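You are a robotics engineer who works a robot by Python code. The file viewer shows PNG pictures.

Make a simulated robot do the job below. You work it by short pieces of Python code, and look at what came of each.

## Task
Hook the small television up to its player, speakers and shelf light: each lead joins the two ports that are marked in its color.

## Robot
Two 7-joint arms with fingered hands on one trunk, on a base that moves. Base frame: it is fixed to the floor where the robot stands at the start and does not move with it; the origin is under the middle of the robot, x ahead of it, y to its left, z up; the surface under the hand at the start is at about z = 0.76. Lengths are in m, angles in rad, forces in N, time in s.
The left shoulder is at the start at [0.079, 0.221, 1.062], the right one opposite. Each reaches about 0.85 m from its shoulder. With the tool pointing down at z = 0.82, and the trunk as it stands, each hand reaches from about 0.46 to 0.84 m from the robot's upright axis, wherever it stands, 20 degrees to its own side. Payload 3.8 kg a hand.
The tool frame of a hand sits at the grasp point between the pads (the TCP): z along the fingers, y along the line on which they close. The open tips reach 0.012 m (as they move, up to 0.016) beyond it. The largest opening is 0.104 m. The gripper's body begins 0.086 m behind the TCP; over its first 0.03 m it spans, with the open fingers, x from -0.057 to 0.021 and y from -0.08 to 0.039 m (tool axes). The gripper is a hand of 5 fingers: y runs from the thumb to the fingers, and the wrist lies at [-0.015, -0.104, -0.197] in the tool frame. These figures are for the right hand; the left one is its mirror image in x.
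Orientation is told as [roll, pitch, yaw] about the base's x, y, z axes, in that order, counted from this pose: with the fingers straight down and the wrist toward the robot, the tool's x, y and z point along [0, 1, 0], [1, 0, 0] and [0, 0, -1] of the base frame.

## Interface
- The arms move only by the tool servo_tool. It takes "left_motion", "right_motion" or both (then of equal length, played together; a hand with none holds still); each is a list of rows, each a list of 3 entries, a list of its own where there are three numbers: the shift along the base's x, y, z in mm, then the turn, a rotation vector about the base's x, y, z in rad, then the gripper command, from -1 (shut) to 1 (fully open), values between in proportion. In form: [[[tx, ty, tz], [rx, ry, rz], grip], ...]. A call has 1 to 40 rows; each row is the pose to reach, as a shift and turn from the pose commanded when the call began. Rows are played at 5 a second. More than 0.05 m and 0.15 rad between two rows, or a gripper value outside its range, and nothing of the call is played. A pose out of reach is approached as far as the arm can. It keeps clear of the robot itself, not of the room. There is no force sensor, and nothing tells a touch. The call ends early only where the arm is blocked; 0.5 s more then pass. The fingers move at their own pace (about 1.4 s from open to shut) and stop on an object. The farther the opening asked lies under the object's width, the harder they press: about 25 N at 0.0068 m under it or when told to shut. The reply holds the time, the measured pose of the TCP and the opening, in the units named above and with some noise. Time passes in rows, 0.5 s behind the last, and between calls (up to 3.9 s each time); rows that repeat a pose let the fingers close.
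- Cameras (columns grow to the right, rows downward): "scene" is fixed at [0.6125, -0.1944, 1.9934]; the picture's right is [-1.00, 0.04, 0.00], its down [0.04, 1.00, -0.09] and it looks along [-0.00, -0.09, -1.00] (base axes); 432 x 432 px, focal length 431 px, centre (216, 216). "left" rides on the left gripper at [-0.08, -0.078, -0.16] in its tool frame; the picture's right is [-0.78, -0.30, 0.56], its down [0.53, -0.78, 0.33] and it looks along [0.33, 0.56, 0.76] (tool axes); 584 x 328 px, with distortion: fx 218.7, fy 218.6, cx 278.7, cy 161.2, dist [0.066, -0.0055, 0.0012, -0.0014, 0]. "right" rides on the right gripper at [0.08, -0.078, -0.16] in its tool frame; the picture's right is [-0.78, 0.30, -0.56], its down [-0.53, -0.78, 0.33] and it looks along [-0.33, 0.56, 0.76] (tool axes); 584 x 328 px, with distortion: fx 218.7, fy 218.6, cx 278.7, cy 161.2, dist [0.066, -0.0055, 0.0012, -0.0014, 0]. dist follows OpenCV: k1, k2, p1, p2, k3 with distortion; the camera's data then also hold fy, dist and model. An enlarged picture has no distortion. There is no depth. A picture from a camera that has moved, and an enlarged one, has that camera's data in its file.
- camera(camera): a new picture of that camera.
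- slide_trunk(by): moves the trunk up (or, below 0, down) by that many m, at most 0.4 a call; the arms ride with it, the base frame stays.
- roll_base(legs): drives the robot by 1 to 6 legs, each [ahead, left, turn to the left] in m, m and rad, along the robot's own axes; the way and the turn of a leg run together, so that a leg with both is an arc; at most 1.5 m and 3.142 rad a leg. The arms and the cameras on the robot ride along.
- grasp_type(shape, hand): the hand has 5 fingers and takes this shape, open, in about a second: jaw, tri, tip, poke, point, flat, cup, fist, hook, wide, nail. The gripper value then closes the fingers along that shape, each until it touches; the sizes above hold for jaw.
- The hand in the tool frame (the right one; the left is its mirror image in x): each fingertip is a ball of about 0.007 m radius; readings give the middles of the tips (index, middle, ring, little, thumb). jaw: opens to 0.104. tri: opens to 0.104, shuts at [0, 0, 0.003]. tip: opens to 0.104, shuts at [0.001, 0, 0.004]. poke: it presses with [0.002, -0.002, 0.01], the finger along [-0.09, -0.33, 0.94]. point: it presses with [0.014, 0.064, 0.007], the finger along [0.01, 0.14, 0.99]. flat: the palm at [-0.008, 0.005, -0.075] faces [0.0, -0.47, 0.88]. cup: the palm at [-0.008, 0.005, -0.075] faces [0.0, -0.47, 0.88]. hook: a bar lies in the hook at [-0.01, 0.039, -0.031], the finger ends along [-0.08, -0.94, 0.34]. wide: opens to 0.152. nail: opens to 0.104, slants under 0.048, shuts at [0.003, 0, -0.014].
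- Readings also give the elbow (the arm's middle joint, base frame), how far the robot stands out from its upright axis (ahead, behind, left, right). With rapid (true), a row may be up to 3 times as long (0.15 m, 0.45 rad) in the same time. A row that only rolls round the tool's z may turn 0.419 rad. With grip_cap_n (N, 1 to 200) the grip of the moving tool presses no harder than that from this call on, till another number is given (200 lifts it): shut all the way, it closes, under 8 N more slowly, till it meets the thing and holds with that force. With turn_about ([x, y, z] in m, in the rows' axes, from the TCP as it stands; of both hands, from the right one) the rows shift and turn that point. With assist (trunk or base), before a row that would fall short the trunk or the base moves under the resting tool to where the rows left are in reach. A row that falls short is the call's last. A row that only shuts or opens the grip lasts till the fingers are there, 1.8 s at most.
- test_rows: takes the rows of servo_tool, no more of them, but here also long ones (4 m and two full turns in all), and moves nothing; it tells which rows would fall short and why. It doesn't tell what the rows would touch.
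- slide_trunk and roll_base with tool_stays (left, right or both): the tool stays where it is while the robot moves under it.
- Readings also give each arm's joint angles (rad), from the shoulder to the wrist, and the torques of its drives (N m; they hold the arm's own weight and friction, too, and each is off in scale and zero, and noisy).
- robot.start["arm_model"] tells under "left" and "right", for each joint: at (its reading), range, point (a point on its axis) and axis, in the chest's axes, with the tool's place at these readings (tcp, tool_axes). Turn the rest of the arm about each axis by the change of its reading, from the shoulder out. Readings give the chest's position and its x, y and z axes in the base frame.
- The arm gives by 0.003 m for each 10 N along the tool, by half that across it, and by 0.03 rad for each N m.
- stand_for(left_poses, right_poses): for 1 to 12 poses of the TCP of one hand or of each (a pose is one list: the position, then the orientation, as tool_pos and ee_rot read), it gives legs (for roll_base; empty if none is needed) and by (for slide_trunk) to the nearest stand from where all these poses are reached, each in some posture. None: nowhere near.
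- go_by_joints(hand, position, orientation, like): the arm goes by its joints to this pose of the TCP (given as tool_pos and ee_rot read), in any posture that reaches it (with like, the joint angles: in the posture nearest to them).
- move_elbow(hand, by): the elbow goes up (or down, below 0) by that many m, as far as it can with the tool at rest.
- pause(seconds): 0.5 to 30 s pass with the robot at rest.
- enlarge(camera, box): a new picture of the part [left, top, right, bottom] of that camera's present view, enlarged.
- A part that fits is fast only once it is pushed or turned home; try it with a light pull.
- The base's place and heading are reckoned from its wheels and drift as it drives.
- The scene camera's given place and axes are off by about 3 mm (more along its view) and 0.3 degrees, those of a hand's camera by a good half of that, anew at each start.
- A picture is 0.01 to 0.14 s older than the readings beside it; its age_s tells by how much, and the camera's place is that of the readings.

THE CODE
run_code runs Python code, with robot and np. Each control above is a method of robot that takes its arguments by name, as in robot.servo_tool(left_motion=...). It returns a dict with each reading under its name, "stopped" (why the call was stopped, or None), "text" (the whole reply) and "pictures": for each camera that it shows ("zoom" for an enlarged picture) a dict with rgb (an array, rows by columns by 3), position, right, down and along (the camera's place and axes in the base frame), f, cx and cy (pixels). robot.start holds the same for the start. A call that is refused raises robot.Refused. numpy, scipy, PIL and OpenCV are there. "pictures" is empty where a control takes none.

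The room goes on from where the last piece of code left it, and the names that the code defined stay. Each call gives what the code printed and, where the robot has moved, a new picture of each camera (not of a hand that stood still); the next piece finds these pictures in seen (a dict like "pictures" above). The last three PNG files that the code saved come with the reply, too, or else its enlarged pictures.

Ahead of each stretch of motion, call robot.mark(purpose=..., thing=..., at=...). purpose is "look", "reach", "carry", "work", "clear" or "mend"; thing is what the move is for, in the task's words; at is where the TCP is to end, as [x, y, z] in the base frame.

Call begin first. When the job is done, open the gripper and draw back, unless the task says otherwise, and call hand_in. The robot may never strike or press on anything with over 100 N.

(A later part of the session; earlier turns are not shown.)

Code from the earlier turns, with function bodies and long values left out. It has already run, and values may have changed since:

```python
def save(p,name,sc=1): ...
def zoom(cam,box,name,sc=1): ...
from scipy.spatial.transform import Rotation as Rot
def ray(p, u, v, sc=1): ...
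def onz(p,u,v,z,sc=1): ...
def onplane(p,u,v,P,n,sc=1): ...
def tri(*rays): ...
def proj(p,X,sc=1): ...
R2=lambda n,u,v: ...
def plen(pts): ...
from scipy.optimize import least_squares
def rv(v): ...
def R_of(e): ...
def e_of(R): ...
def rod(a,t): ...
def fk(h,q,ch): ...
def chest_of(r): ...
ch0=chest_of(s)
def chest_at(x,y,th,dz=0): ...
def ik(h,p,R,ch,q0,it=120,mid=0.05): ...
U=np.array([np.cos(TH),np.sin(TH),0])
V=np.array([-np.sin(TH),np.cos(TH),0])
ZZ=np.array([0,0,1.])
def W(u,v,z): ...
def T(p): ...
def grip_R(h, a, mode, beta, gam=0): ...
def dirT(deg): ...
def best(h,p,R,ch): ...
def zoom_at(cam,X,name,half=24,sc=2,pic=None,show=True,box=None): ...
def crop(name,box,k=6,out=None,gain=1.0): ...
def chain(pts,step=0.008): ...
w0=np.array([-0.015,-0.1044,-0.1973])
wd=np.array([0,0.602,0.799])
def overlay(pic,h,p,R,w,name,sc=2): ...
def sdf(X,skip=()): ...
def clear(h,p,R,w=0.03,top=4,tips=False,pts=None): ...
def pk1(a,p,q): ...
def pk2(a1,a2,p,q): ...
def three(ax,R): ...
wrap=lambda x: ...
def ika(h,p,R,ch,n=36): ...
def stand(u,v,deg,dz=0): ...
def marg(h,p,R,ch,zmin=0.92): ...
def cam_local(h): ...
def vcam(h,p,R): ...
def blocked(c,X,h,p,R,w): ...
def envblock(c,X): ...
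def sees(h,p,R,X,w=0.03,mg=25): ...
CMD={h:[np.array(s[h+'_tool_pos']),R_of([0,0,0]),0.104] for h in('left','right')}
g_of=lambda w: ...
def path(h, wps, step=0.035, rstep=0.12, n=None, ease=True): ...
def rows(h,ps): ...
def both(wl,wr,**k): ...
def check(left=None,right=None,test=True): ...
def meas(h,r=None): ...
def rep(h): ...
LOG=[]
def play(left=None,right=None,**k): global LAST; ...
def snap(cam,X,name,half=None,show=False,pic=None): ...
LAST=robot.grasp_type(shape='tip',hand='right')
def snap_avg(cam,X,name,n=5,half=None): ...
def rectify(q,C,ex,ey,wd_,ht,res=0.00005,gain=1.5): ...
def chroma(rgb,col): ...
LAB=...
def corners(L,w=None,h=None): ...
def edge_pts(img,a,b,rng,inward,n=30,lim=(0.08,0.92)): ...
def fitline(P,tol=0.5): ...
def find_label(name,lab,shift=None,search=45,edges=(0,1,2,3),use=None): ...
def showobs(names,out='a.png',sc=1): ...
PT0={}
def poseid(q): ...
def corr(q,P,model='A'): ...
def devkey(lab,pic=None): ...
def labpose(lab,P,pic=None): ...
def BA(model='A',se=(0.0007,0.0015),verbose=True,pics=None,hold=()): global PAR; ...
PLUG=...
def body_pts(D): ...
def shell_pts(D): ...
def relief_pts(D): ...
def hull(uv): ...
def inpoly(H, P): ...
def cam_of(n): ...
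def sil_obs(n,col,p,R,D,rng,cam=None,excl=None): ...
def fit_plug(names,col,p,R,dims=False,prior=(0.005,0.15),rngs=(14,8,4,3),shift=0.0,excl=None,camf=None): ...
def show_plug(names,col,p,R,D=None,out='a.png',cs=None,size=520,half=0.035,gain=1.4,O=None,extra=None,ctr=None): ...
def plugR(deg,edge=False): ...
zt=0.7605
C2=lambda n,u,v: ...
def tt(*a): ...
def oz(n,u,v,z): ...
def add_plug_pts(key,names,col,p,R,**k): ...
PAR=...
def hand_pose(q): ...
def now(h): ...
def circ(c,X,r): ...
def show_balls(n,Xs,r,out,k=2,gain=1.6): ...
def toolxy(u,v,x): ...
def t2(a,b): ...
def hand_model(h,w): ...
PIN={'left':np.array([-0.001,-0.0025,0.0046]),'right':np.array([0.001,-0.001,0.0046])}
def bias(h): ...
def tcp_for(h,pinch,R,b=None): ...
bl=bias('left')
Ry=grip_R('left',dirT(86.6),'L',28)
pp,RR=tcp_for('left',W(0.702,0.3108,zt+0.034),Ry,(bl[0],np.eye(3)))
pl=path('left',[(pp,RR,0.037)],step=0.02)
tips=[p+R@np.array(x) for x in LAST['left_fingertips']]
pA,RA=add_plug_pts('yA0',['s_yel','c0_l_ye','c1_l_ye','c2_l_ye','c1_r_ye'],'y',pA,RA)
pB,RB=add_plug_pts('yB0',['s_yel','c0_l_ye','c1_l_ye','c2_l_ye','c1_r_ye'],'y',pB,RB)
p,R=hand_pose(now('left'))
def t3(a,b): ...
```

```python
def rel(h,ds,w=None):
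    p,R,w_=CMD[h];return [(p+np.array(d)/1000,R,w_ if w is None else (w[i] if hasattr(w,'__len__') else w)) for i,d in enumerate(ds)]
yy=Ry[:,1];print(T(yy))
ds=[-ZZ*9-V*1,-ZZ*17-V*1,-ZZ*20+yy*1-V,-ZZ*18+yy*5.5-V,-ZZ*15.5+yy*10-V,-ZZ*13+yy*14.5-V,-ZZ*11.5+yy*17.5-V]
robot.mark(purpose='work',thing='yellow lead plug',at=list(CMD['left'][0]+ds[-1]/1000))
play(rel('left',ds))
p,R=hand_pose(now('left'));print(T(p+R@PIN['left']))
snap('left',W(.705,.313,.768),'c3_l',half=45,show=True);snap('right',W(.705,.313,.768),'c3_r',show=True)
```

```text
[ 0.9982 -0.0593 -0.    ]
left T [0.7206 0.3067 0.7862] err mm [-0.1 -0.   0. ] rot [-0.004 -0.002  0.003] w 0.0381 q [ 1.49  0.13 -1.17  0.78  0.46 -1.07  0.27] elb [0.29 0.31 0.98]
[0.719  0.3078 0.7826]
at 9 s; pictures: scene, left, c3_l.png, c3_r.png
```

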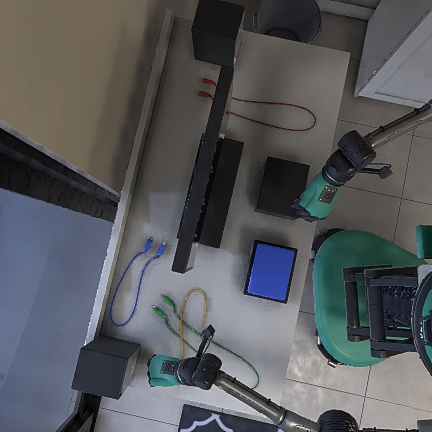

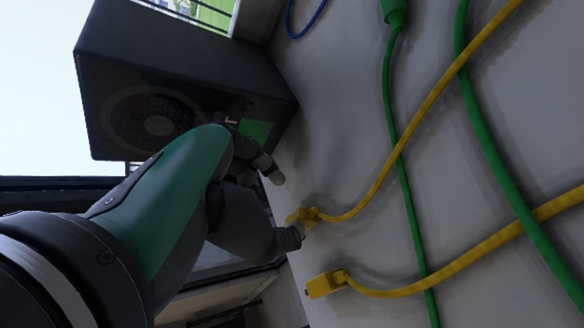

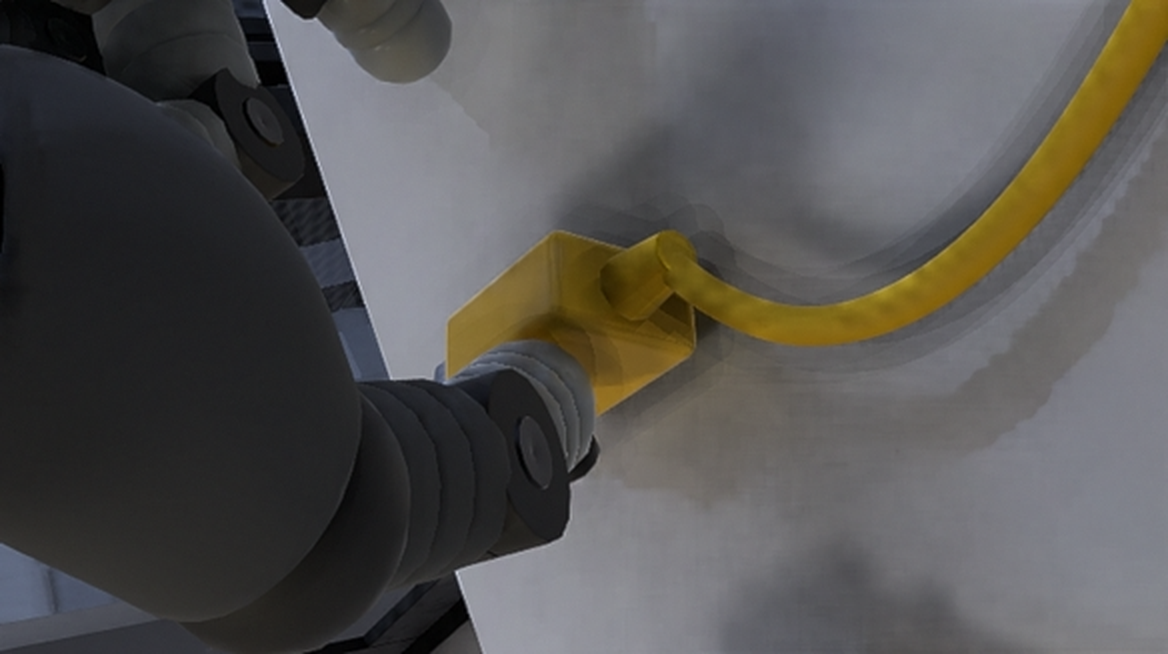

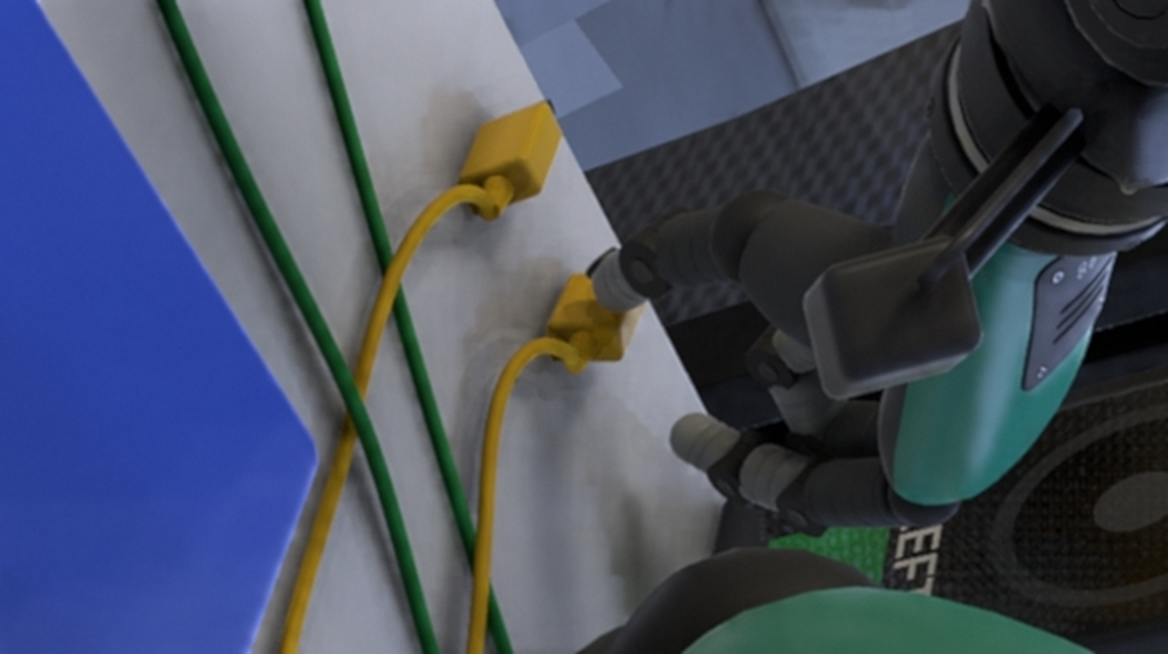

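```python
def roll_of(R):
    a=R[:,0];l=np.cross(ZZ,a);l/=np.linalg.norm(l);up=np.cross(a,l);return np.degrees(np.arctan2(R[:,1]@up,R[:,1]@l))
def pinfo(p,R): a=T(R[:,0]);return 'front %s yaw %.1f pitch %.1f roll %.1f'%(T(p),np.degrees(np.arctan2(a[1],a[0])),np.degrees(np.arcsin(a[2])),roll_of(R))
def handmask(n,h,pose,w,grow=0.001):
    c=cam_of(n);A,_=hand_model(h,w);X=A[:,:3]@pose[1].T+pose[0]+pose[1]@[0,PIN[h][1],0];d=(X-c['position'])@c['along'];m=d>0.03
    return proj(c,X[m]),(A[m,3]+grow)/d[m]*c['f'],np.linalg.norm(X[m]-c['position'],axis=1)
def excl_for(names,h,pose,w,pc,grow=0.001):
    E={}
    for n in names:
        uv,rr,d=handmask(n,h,pose,w,grow);m=d<np.linalg.norm(pc-cam_of(n)['position'])+0.002
        E[n]=(lambda x,uv=uv[m],rr=rr[m]:bool(len(uv)) and bool((np.linalg.norm(uv-x,axis=1)<rr).any()))
    return E
Rg=rod(RA[:,0],np.radians(30))@RA;pg=W(.7035,.328,.7715);nm=['c3_l','c3_r']
print(pinfo(pA,RA),pinfo(pg,Rg))
p1,R1,_=fit_plug(nm,'y',pg,Rg,shift=0.0005,prior=(0.005,0.3),rngs=(16,10,6,4,3),excl=excl_for(nm,'left',(p,R),0.04,pg));print(pinfo(p1,R1))
show_plug(nm,'y',p1,R1,cs=fit_plug.cs,O=fit_plug.O)
```

```text
front [0.6936 0.3277 0.7704] yaw 86.5 pitch -0.5 roll 90.6 front [0.7035 0.328  0.7715] yaw 86.5 pitch -0.5 roll 120.6
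fit {'c3_l': (49, 0.15), 'c3_r': (46, 0.24)} shifts [-0.02 -0.12 -1.9  -0.14]
front [0.7038 0.3245 0.7743] yaw 81.8 pitch -0.7 roll 107.0
at 9 s; pictures: a.png
```

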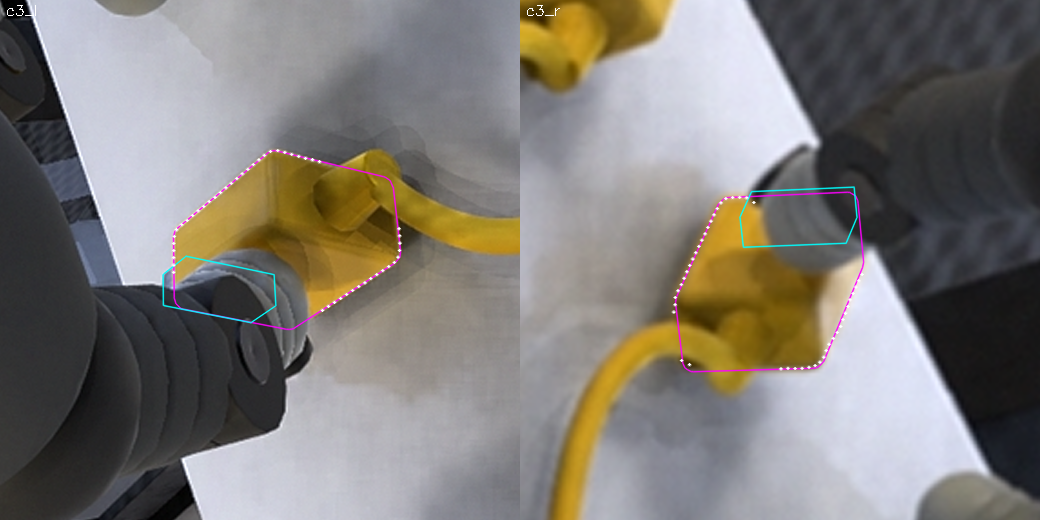

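```python
ds=[yy*a+ZZ*b for a,b in[(3,3.2),(7,3.4),(11,3.0),(15,1.5),(19,-1.0)]]
ps=rel('left',ds);check(ps)
play(ps)
p,R=hand_pose(now('left'));print(T(p+R@PIN['left']))
snap('left',W(.715,.313,.768),'c4_l',half=45,show=True);snap('right',W(.715,.313,.768),'c4_r',show=True)
```

```text
left 5 rows; min clear ((18, 'Lspk', 'index'), 4)
every row is in reach
left fingertips at the last pose, as now bent (base frame): [[0.818, 0.106, 0.782], [0.784, 0.1, 0.831], [0.785, 0.111, 0.846], [0.786, 0.118, 0.858], [0.768, 0.122, 0.783]]
left T [0.7392 0.3064 0.7862] err mm [-0.4  0.7  1. ] rot [-0.004 -0.002  0.003] w 0.0381 q [ 1.55 -0.02 -1.16  0.48  0.49 -0.95  0.19] elb [0.3  0.27 1.  ]
[0.739  0.3082 0.7807]
at 10 s; pictures: scene, left, c4_l.png, c4_r.png
```

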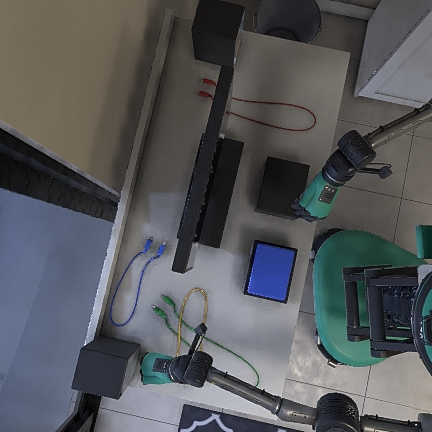

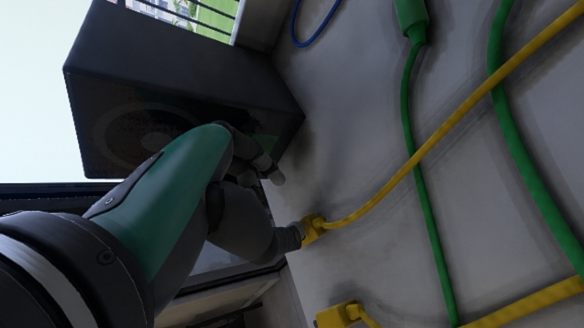

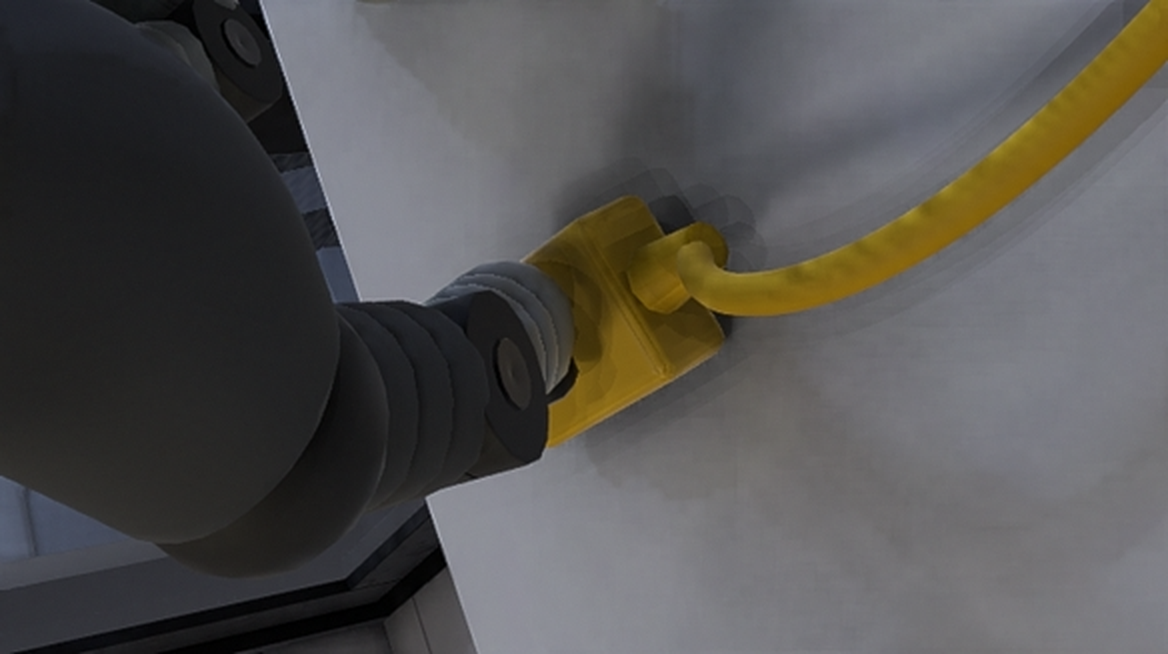

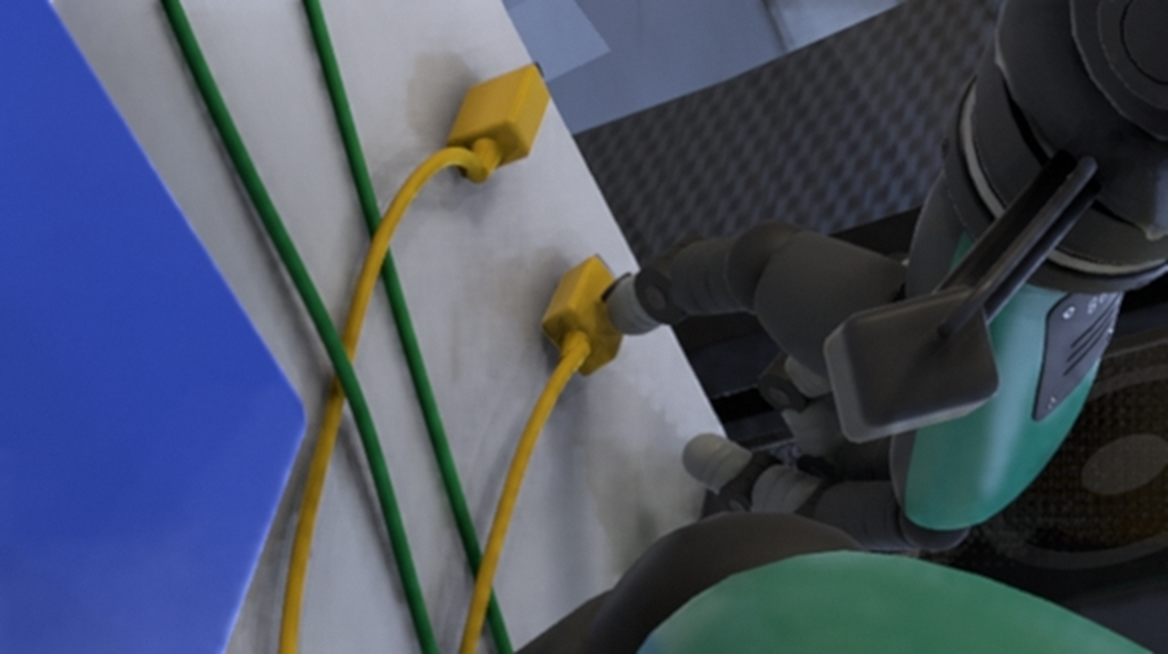

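```python
nm=['c4_l','c4_r']
x,e=tri(ray(cam_of('c4_l'),720/2,345/2),ray(cam_of('c4_r'),543/2,322/2));print(T(x),e)
Rg=plugR(82);pg=x+Rg@[0.0276,-0.0095,0.005]
p1,R1,_=fit_plug(nm,'y',pg,Rg,shift=0.0005,prior=(0.005,0.3),rngs=(16,10,6,4,3),excl=excl_for(nm,'left',(p,R),0.04,pg));print(pinfo(p1,R1))
show_plug(nm,'y',p1,R1,cs=fit_plug.cs,O=fit_plug.O)
print(T(p+R@[0.001,-0.0277,0.005]),LAST['left_joint torques'],LOG[-2]['left_joint torques'],LAST['left_fingertips'])
```

```text
[0.7047 0.3029 0.7607] [0.1, 0.1]
fit {'c4_l': (46, 0.23), 'c4_r': (58, 0.13)} shifts [-2.86 -0.15 -0.1  -0.18]
front [0.7129 0.3223 0.7699] yaw 82.5 pitch -1.0 roll -13.8
[0.714  0.3117 0.7812] [20.33, -0.73, 4.22, 3.13, -0.56, 0.67, -0.02] [20.66, -0.69, 6.1, 3.24, -0.53, 0.62, -0.09] [[0.0004, 0.0258, 0.0038], [0.0088, -0.004, -0.0462], [0.025, -0.0068, -0.0548], [0.0374, -0.0077, -0.0613], [0.0009, -0.027, 0.0032]]
at 10 s; pictures: a.png
```

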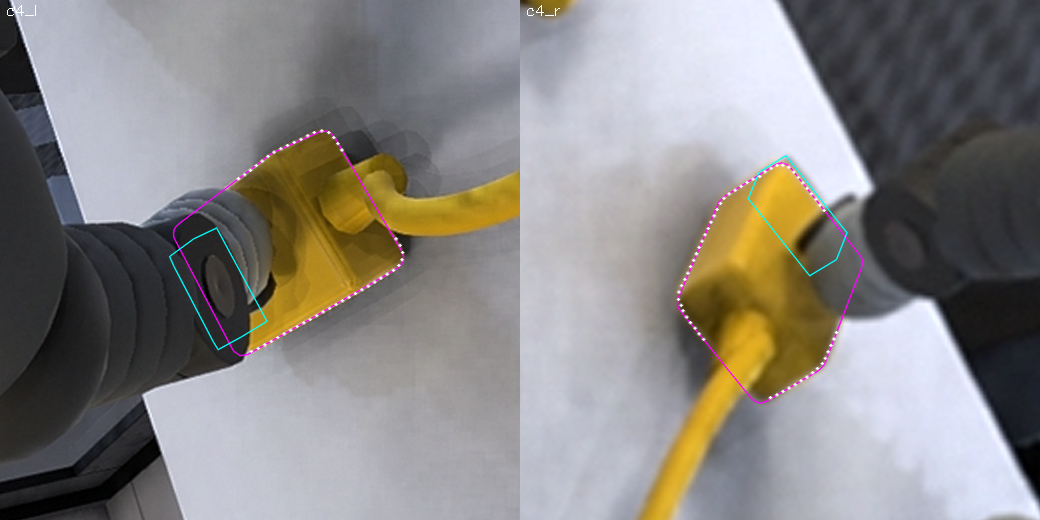

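```python
def fit_plug(names,col,p,R,dims=False,prior=(0.005,0.15),rngs=(14,8,4,3),shift=0.0,excl=None,camf=None,quiet=False):
    D=dict(PLUG[col]);p0=p.copy();R0_=R.copy();x=np.zeros(9+2*len(names));cams={n:(camf or cam_of)(n) for n in names}
    sp=np.broadcast_to(prior[0],3);sr=np.broadcast_to(prior[1],3);sh=np.repeat(np.broadcast_to(shift,len(names)),2)
    def un(x):
        DD=dict(D)
        if dims:
            DD['L']+=x[6]*.003;DD['w']+=x[7]*.003;DD['t']+=x[8]*.003
            if DD['round']:DD['t']=DD['w']
        cs={}
        for i,n in enumerate(names):
            c=dict(cams[n]);k=sh[2*i]*c['f']/((p0-c['position'])@c['along']);c['cx']=c['cx']+k*x[9+2*i];c['cy']=c['cy']+k*x[10+2*i];cs[n]=c
        return p0+R0_@(x[:3]*sp),R0_@rv(x[3:6]*sr),DD,cs
    for rg in rngs:
        p,R,DD,cs=un(x);O={n:sil_obs(n,col,p,R,DD,rg,cs[n],(excl or {}).get(n)) for n in names};k=max(0.6,rg/4)
        def res(x):
            p,R,DD,cs=un(x);X=body_pts(DD)@R.T+p
            r=np.concatenate([inpoly(hull(proj(cs[n],X)),O[n]) for n in names if len(O[n])])
            return np.r_[np.sign(r)*k*np.sqrt(np.log1p((r/k)**2))/1.0,x]
        o=least_squares(res,x,max_nfev=30,diff_step=None,jac=lambda x:np.array([(res(x+1e-4*e)-res(x-1e-4*e))/2e-4 for e in np.eye(len(x))]).T);x=o.x
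    p,R,DD,cs=un(x);X=body_pts(DD)@R.T+p
    fit_plug.O=O;fit_plug.cs=cs;sd=np.sqrt(np.diag(np.linalg.inv(o.jac.T@o.jac)))
    if not quiet:print('fit',{n:(len(O[n]),round(float(np.median(np.abs(inpoly(hull(proj(cs[n],X)),O[n])))),2)) for n in names if len(O[n])},'shifts',np.round(x[9:]*sh*1000,2),'sd mm',np.round(sd[:3]*sp*1000,2),'deg',np.round(np.degrees(sd[3:6]*sr),1))
    return p,R,DD
p1,R1,_=fit_plug(nm,'y',p1,R1,shift=0.0005,prior=(0.005,0.3),rngs=(16,10,6,4,3),excl=excl_for(nm,'left',(p,R),0.04,pg));print(pinfo(p1,R1))
print('lowest corner z',(body_pts(PLUG['y'])@R1.T+p1)[:,2].min())
show_plug(nm,'y',p1,R1,cs=fit_plug.cs,O=fit_plug.O)
snap('scene',W(.68,.22,.77),'c4_s',half=60,show=True)
```

```text
fit {'c4_l': (47, 0.29), 'c4_r': (58, 0.15)} shifts [-0.81 -0.09 -0.8   0.11] sd mm [0.85 0.36 0.67] deg [0.8 0.7 0.3]
front [0.7142 0.3244 0.7696] yaw 82.7 pitch -1.0 roll -12.7
lowest corner z 0.7622134864552204
at 10 s; pictures: a.png, c4_s.png
```

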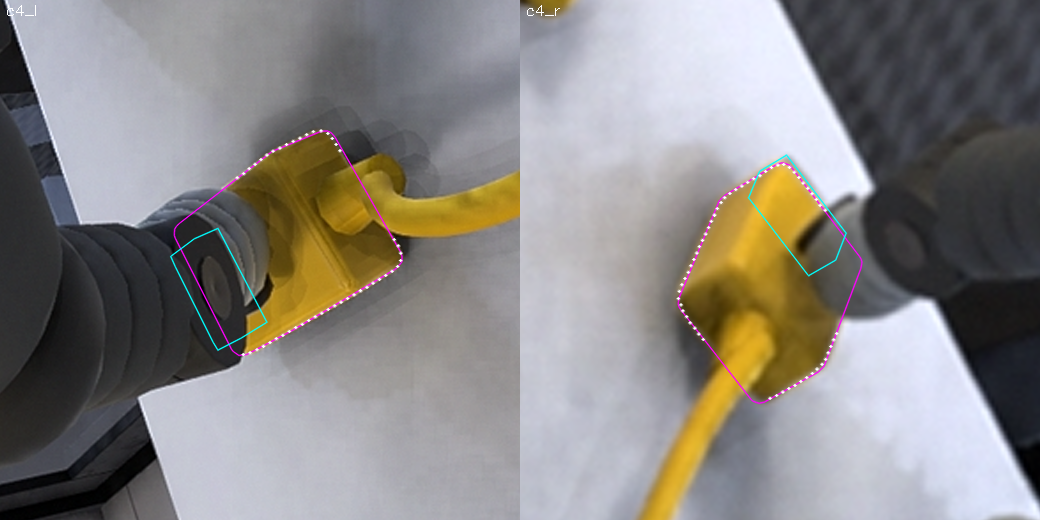

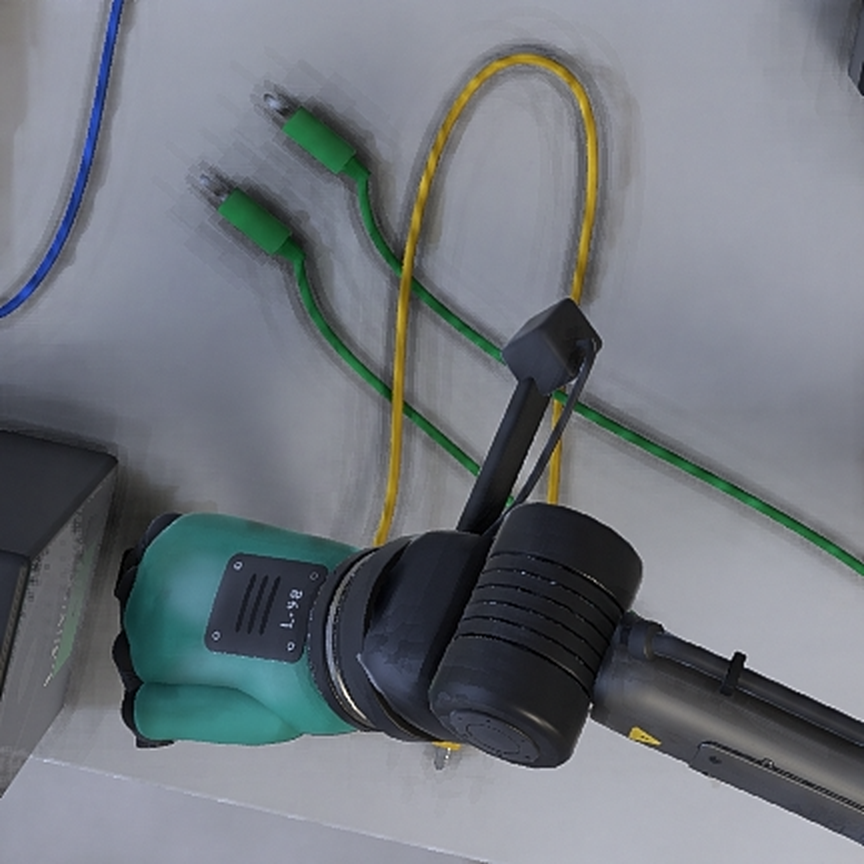

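```python
ds=[yy*a+ZZ*b for a,b in[(0.5,-1.5),(1,-2.3),(1,-2.3),(0,0.5),(-1,3.0)]]
play(rel('left',ds))
p,R=hand_pose(now('left'));print(T(p+R@PIN['left']))
snap('left',W(.713,.313,.768),'c5_l',half=45);snap('right',W(.713,.313,.768),'c5_r')
nm=['c5_l','c5_r'];show_plug(nm,'y',p1,R1,size=600)
```

```text
left T [0.7394 0.3055 0.7874] err mm [ 0.7 -0.2 -0.8] rot [-0.003 -0.002  0.003] w 0.0369 q [ 1.57  0.   -1.23  0.51  0.55 -0.96  0.22] elb [0.3  0.28 1.  ]
[0.7373 0.3083 0.783 ]
at 12 s; pictures: scene, a.png
```

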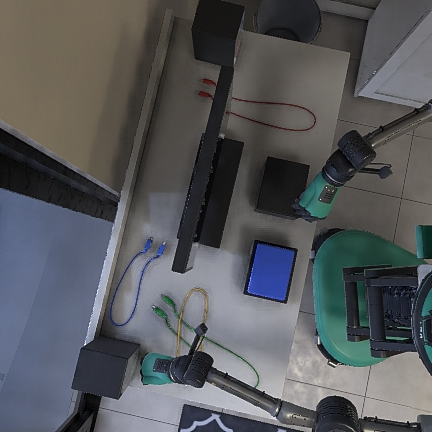

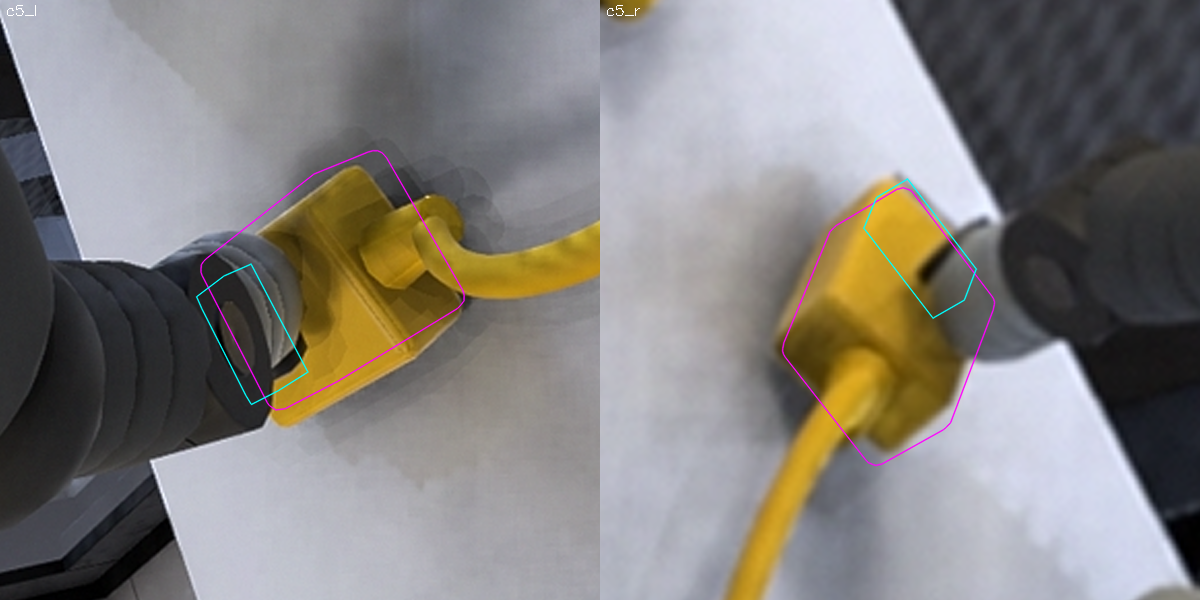

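```python
p2,R2p,_=fit_plug(nm,'y',p1-U*0.002,R1,shift=0.0005,prior=(0.005,0.3),rngs=(16,10,6,4,3),excl=excl_for(nm,'left',(p,R),0.04,pg));print(pinfo(p2,R2p))
print('lowest corner z',(body_pts(PLUG['y'])@R2p.T+p2)[:,2].min())
show_plug(nm,'y',p2,R2p,cs=fit_plug.cs,O=fit_plug.O)
snap('left',W(.70,.24,.768),'c5_lw',half=110,show=True);snap('right',W(.69,.22,.768),'c5_rw',half=45,show=True)
```

```text
fit {'c5_l': (47, 0.13), 'c5_r': (58, 0.26)} shifts [-0.71  0.1  -0.61  0.32] sd mm [0.66 0.35 0.47] deg [0.8 0.7 0.3]
front [0.7123 0.3238 0.7711] yaw 81.7 pitch -1.1 roll -25.4
lowest corner z 0.7623122942736863
at 12 s; pictures: a.png, c5_lw.png, c5_rw.png
```

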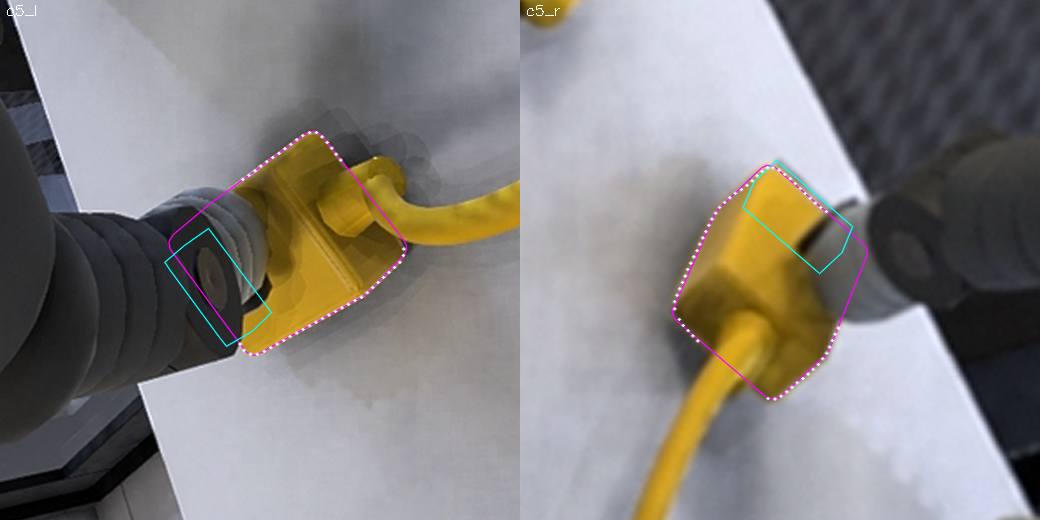

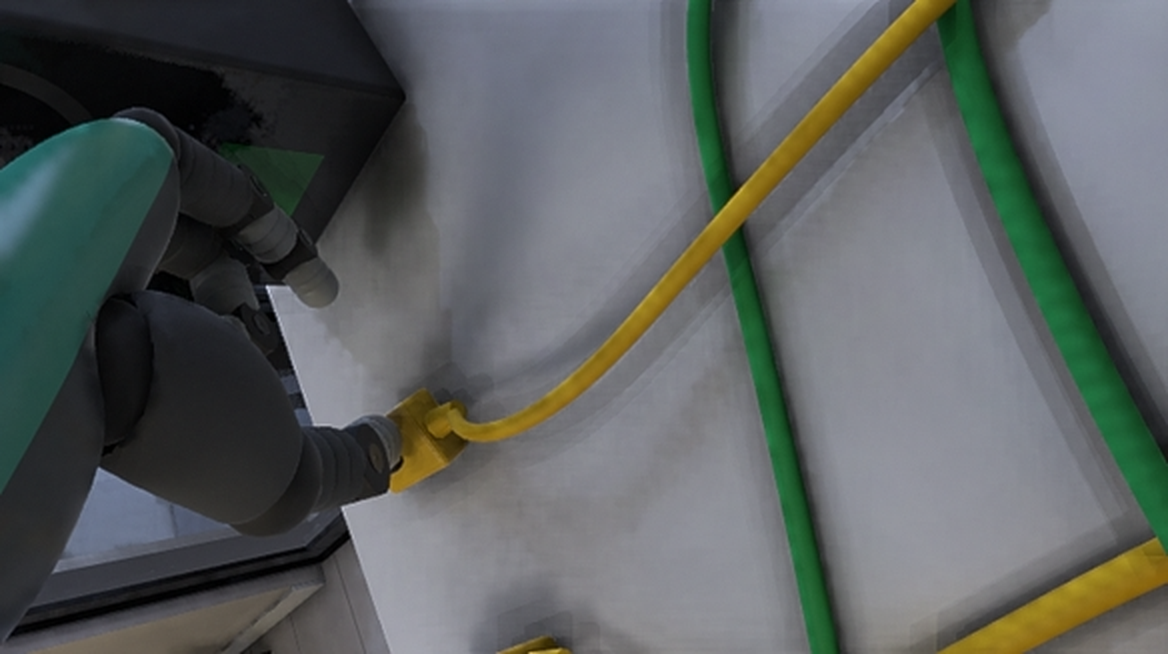

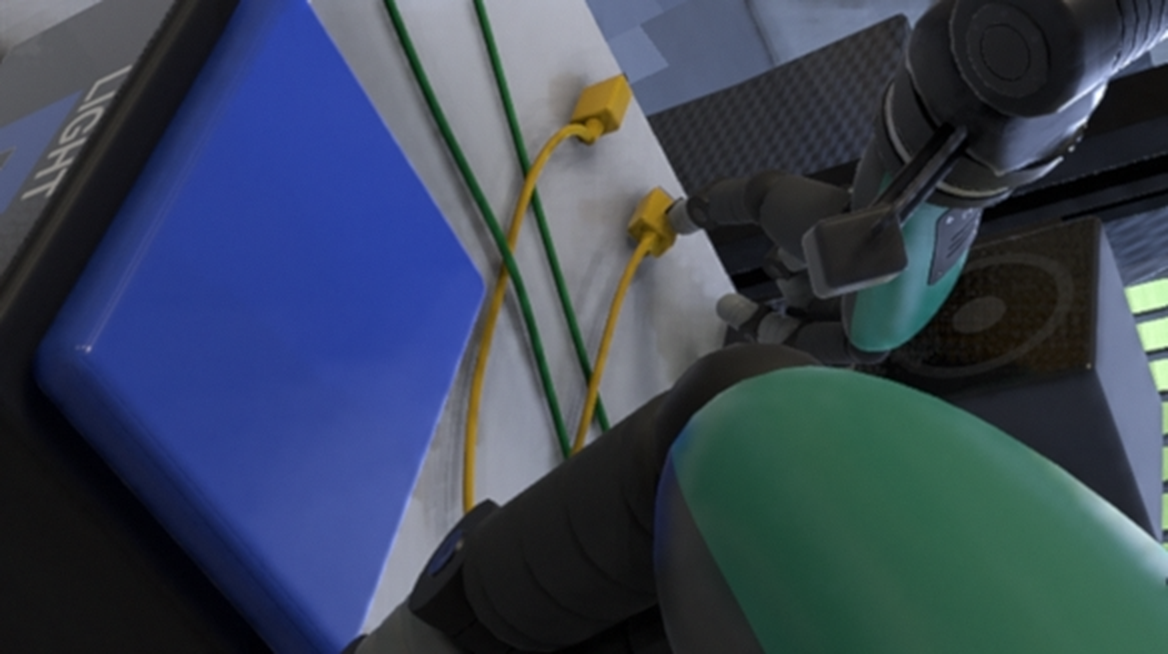

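```python
def hh(pl_,Rl,wl,pr_,Rr,wr,top=3):
    A,na=hand_model('left',wl);B,nb=hand_model('right',wr);X=A[:,:3]@Rl.T+pl_;Y=B[:,:3]@Rr.T+pr_
    d=np.linalg.norm(X[:,None]-Y[None],axis=2)-A[:,3][:,None]-B[:,3][None];o={}
    for i,j in zip(*np.unravel_index(np.argsort(d,axis=None)[:200],d.shape)):o.setdefault((na[i],nb[j]),round(d[i,j]*1000))
    return list(o.items())[:top]
def handover(P,yaw,roll,pitch=0,bg=-15,br=28,xg=-0.005,xr=-0.019):
    a=dirT(yaw);a=a*np.cos(np.radians(pitch))+ZZ*np.sin(np.radians(pitch))
    Rr=grip_R('right',a,'L',br,roll);Rl=grip_R('left',a,'L',bg,roll-90)
    return P+a*xg-Rl@[0,0,.0046],Rl,P+a*xr-Rr@[0,0,.0046],Rr
for bg in(0,-10,-20,-30):
    a_,b_,c_,d_=handover(W(.55,.05,.98),0,45,bg=bg);print(bg,hh(a_,b_,.016,c_,d_,.036),hh(a_,b_,.03,c_,d_,.023))
print(T(a_+b_@(w0*[-1,1,1])),T(c_+d_@w0))
res=[]
for u in(.5,.56):
 for v in(-.02,.05,.12):
  for yaw in(-20,0,20,40):
   for roll in(30,45,60):
    a_,b_,c_,d_=handover(W(u,v,.97),yaw,roll,bg=-20)
    ml,mr=marg('left',a_,b_,ch0,.9),marg('right',c_,d_,ch0,.9)
    res.append((round(min(ml,mr),2),u,v,yaw,roll,round(ml,2),round(mr,2),clear('left',a_,b_,top=1),clear('right',c_,d_,top=1)))
res.sort(key=lambda x:-x[0])
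for x in res[:14]:print(x)
for b in(-10,-20,-30):
    Rg=grip_R('left',dirT(84),'L',b);pp=W(.698,.319,zt+.011)-Rg@PIN['left'];print(b,clear('left',pp,Rg,.03),marg('left',pp,Rg,ch0))
print('TVy',marg('right',W(.618,-.166,.8),grip_R('right',dirT(-1.5),'L',28),ch0),clear('right',W(.618,-.166,.801),grip_R('right',dirT(-1.5),'L',28),.023))
```

```text
0 [(('index', 'mid'), 4), (('index', 'ring'), 8), (('index', 'index'), 9)] [(('index', 'mid'), 3), (('index', 'ring'), 4), (('index', 'index'), 10)]
-10 [(('index', 'mid'), 8), (('index', 'ring'), 9), (('index', 'index'), 12)] [(('index', 'ring'), 6), (('index', 'mid'), 7), (('itip', 'mid'), 11)]
-20 [(('index', 'ring'), 12), (('index', 'mid'), 12), (('itip', 'itip'), 15)] [(('index', 'ring'), 8), (('index', 'mid'), 10), (('itip', 'mid'), 11)]
-30 [(('index', 'mid'), 14), (('index', 'ring'), 14), (('itip', 'itip'), 15)] [(('index', 'ring'), 10), (('itip', 'mid'), 11), (('index', 'mid'), 12)]
[0.6589 0.2422 1.0245] [ 0.4495 -0.1549  1.0372]
(np.float64(0.65), 0.56, 0.12, 40, 45, np.float64(0.84), np.float64(0.65), [(119, 'lens', 'ttip')], [(20, 'screen', 'wrist')])
(np.float64(0.63), 0.56, 0.05, 40, 45, np.float64(0.88), np.float64(0.63), [(91, 'lens', 'ttip')], [(20, 'screen', 'wrist')])
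(np.float64(0.62), 0.5, 0.12, 40, 45, np.float64(0.62), np.float64(0.62), [(119, 'lens', 'ttip')], [(80, 'screen', 'wrist')])
(np.float64(0.62), 0.56, 0.12, 20, 45, np.float64(0.62), np.float64(0.64), [(121, 'lens', 'ttip')], [(97, 'lens', 'thumb')])
(np.float64(0.61), 0.56, 0.12, 20, 30, np.float64(0.61), np.float64(0.62), [(117, 'lens', 'ttip')], [(106, 'lens', 'thumb')])
(np.float64(0.56), 0.56, -0.02, 40, 30, np.float64(0.61), np.float64(0.56), [(85, 'lens', 'thumb')], [(34, 'screen', 'wrist')])
(np.float64(0.53), 0.5, 0.05, 40, 30, np.float64(0.53), np.float64(0.62), [(87, 'lens', 'ttip')], [(94, 'screen', 'wrist')])
(np.float64(0.53), 0.56, 0.05, 20, 45, np.float64(0.64), np.float64(0.53), [(92, 'lens', 'ttip')], [(90, 'lens', 'ttip')])
(np.float64(0.51), 0.56, -0.02, 20, 45, np.float64(0.6), np.float64(0.51), [(67, 'screen', 'little')], [(90, 'lens', 'ttip')])
(np.float64(0.5), 0.56, -0.02, 20, 30, np.float64(0.5), np.float64(0.57), [(75, 'screen', 'little')], [(95, 'lens', 'ttip')])
(np.float64(0.49), 0.56, 0.05, 40, 30, np.float64(0.49), np.float64(0.6), [(88, 'lens', 'ttip')], [(34, 'screen', 'wrist')])
(np.float64(0.48), 0.56, 0.12, 40, 30, np.float64(0.48), np.float64(0.73), [(114, 'lens', 'ttip')], [(34, 'screen', 'wrist')])
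(np.float64(0.46), 0.5, -0.02, 40, 30, np.float64(0.46), np.float64(0.54), [(85, 'lens', 'thumb')], [(94, 'screen', 'wrist')])
(np.float64(0.45), 0.56, -0.02, 20, 60, np.float64(0.61), np.float64(0.45), [(59, 'screen', 'little')], [(85, 'lens', 'thumb')])
-10 [(16, 'table', 'index'), (57, 'Lspk', 'index'), (172, 'rim', 'index'), (237, 'lens', 'cam')] 0.6161205522813695
-20 [(15, 'table', 'index'), (56, 'Lspk', 'mid'), (171, 'rim', 'mid'), (270, 'lens', 'cam')] 0.3300607393641184
-30 [(14, 'table', 'index'), (56, 'Lspk', 'mid'), (170, 'rim', 'mid'), (287, 'light', 'ttip')] -1
TVy 0.6554848672824813 [(4, 'tvbase', 'ttip'), (13, 'player', 'thumb'), (39, 'table', 'index'), (43, 'light', 'index')]
at 12 s; pictures: none, as the robot has not moved
```

```python
bl=bias('left');Rg=grip_R('left',dirT(84),'L',-15)
pp,RR=tcp_for('left',W(0.698,0.319,zt+0.034),Rg,(bl[0],np.eye(3)))
p0=CMD['left'][0]
pl=rel('left',[-yy*4+ZZ*4,-yy*12+ZZ*9])
save_cmd=CMD['left'];CMD['left']=list(pl[-1]);pl2=path('left',[(pp,RR,0.026)],step=0.02,rstep=0.14,ease=False);CMD['left']=save_cmd
pl=pl+pl2;check(pl)
robot.mark(purpose='mend',thing='yellow lead plug',at=list(pp))
play(pl)
p,R=hand_pose(now('left'));print(T(p+R@PIN['left']),LAST['left_fingertips'])
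snap('left',W(.698,.313,.775),'c6_l',half=45,show=True);snap('right',W(.698,.313,.775),'c6_r',show=True)
```

```text
left 8 rows; min clear ((23, 'Lspk', 'index'), 0)
every row is in reach
left fingertips at the last pose, as now bent (base frame): [[0.781, 0.126, 0.796], [0.761, 0.157, 0.843], [0.764, 0.174, 0.846], [0.768, 0.187, 0.85], [0.732, 0.144, 0.796]]
left T [0.7003 0.3193 0.8007] err mm [ 0.6 -0.4  1.4] rot [-0.004 -0.002 -0.001] w 0.0265 q [ 1.47  0.27 -0.83  0.63  1.21 -1.04 -0.15] elb [0.28 0.36 0.98]
[0.6998 0.318  0.7956] [[0.0003, 0.0199, 0.0043], [0.0088, -0.004, -0.0462], [0.0252, -0.007, -0.0569], [0.0374, -0.0077, -0.0613], [0.0002, -0.0211, 0.0028]]
at 14 s; pictures: scene, left, c6_l.png, c6_r.png
```

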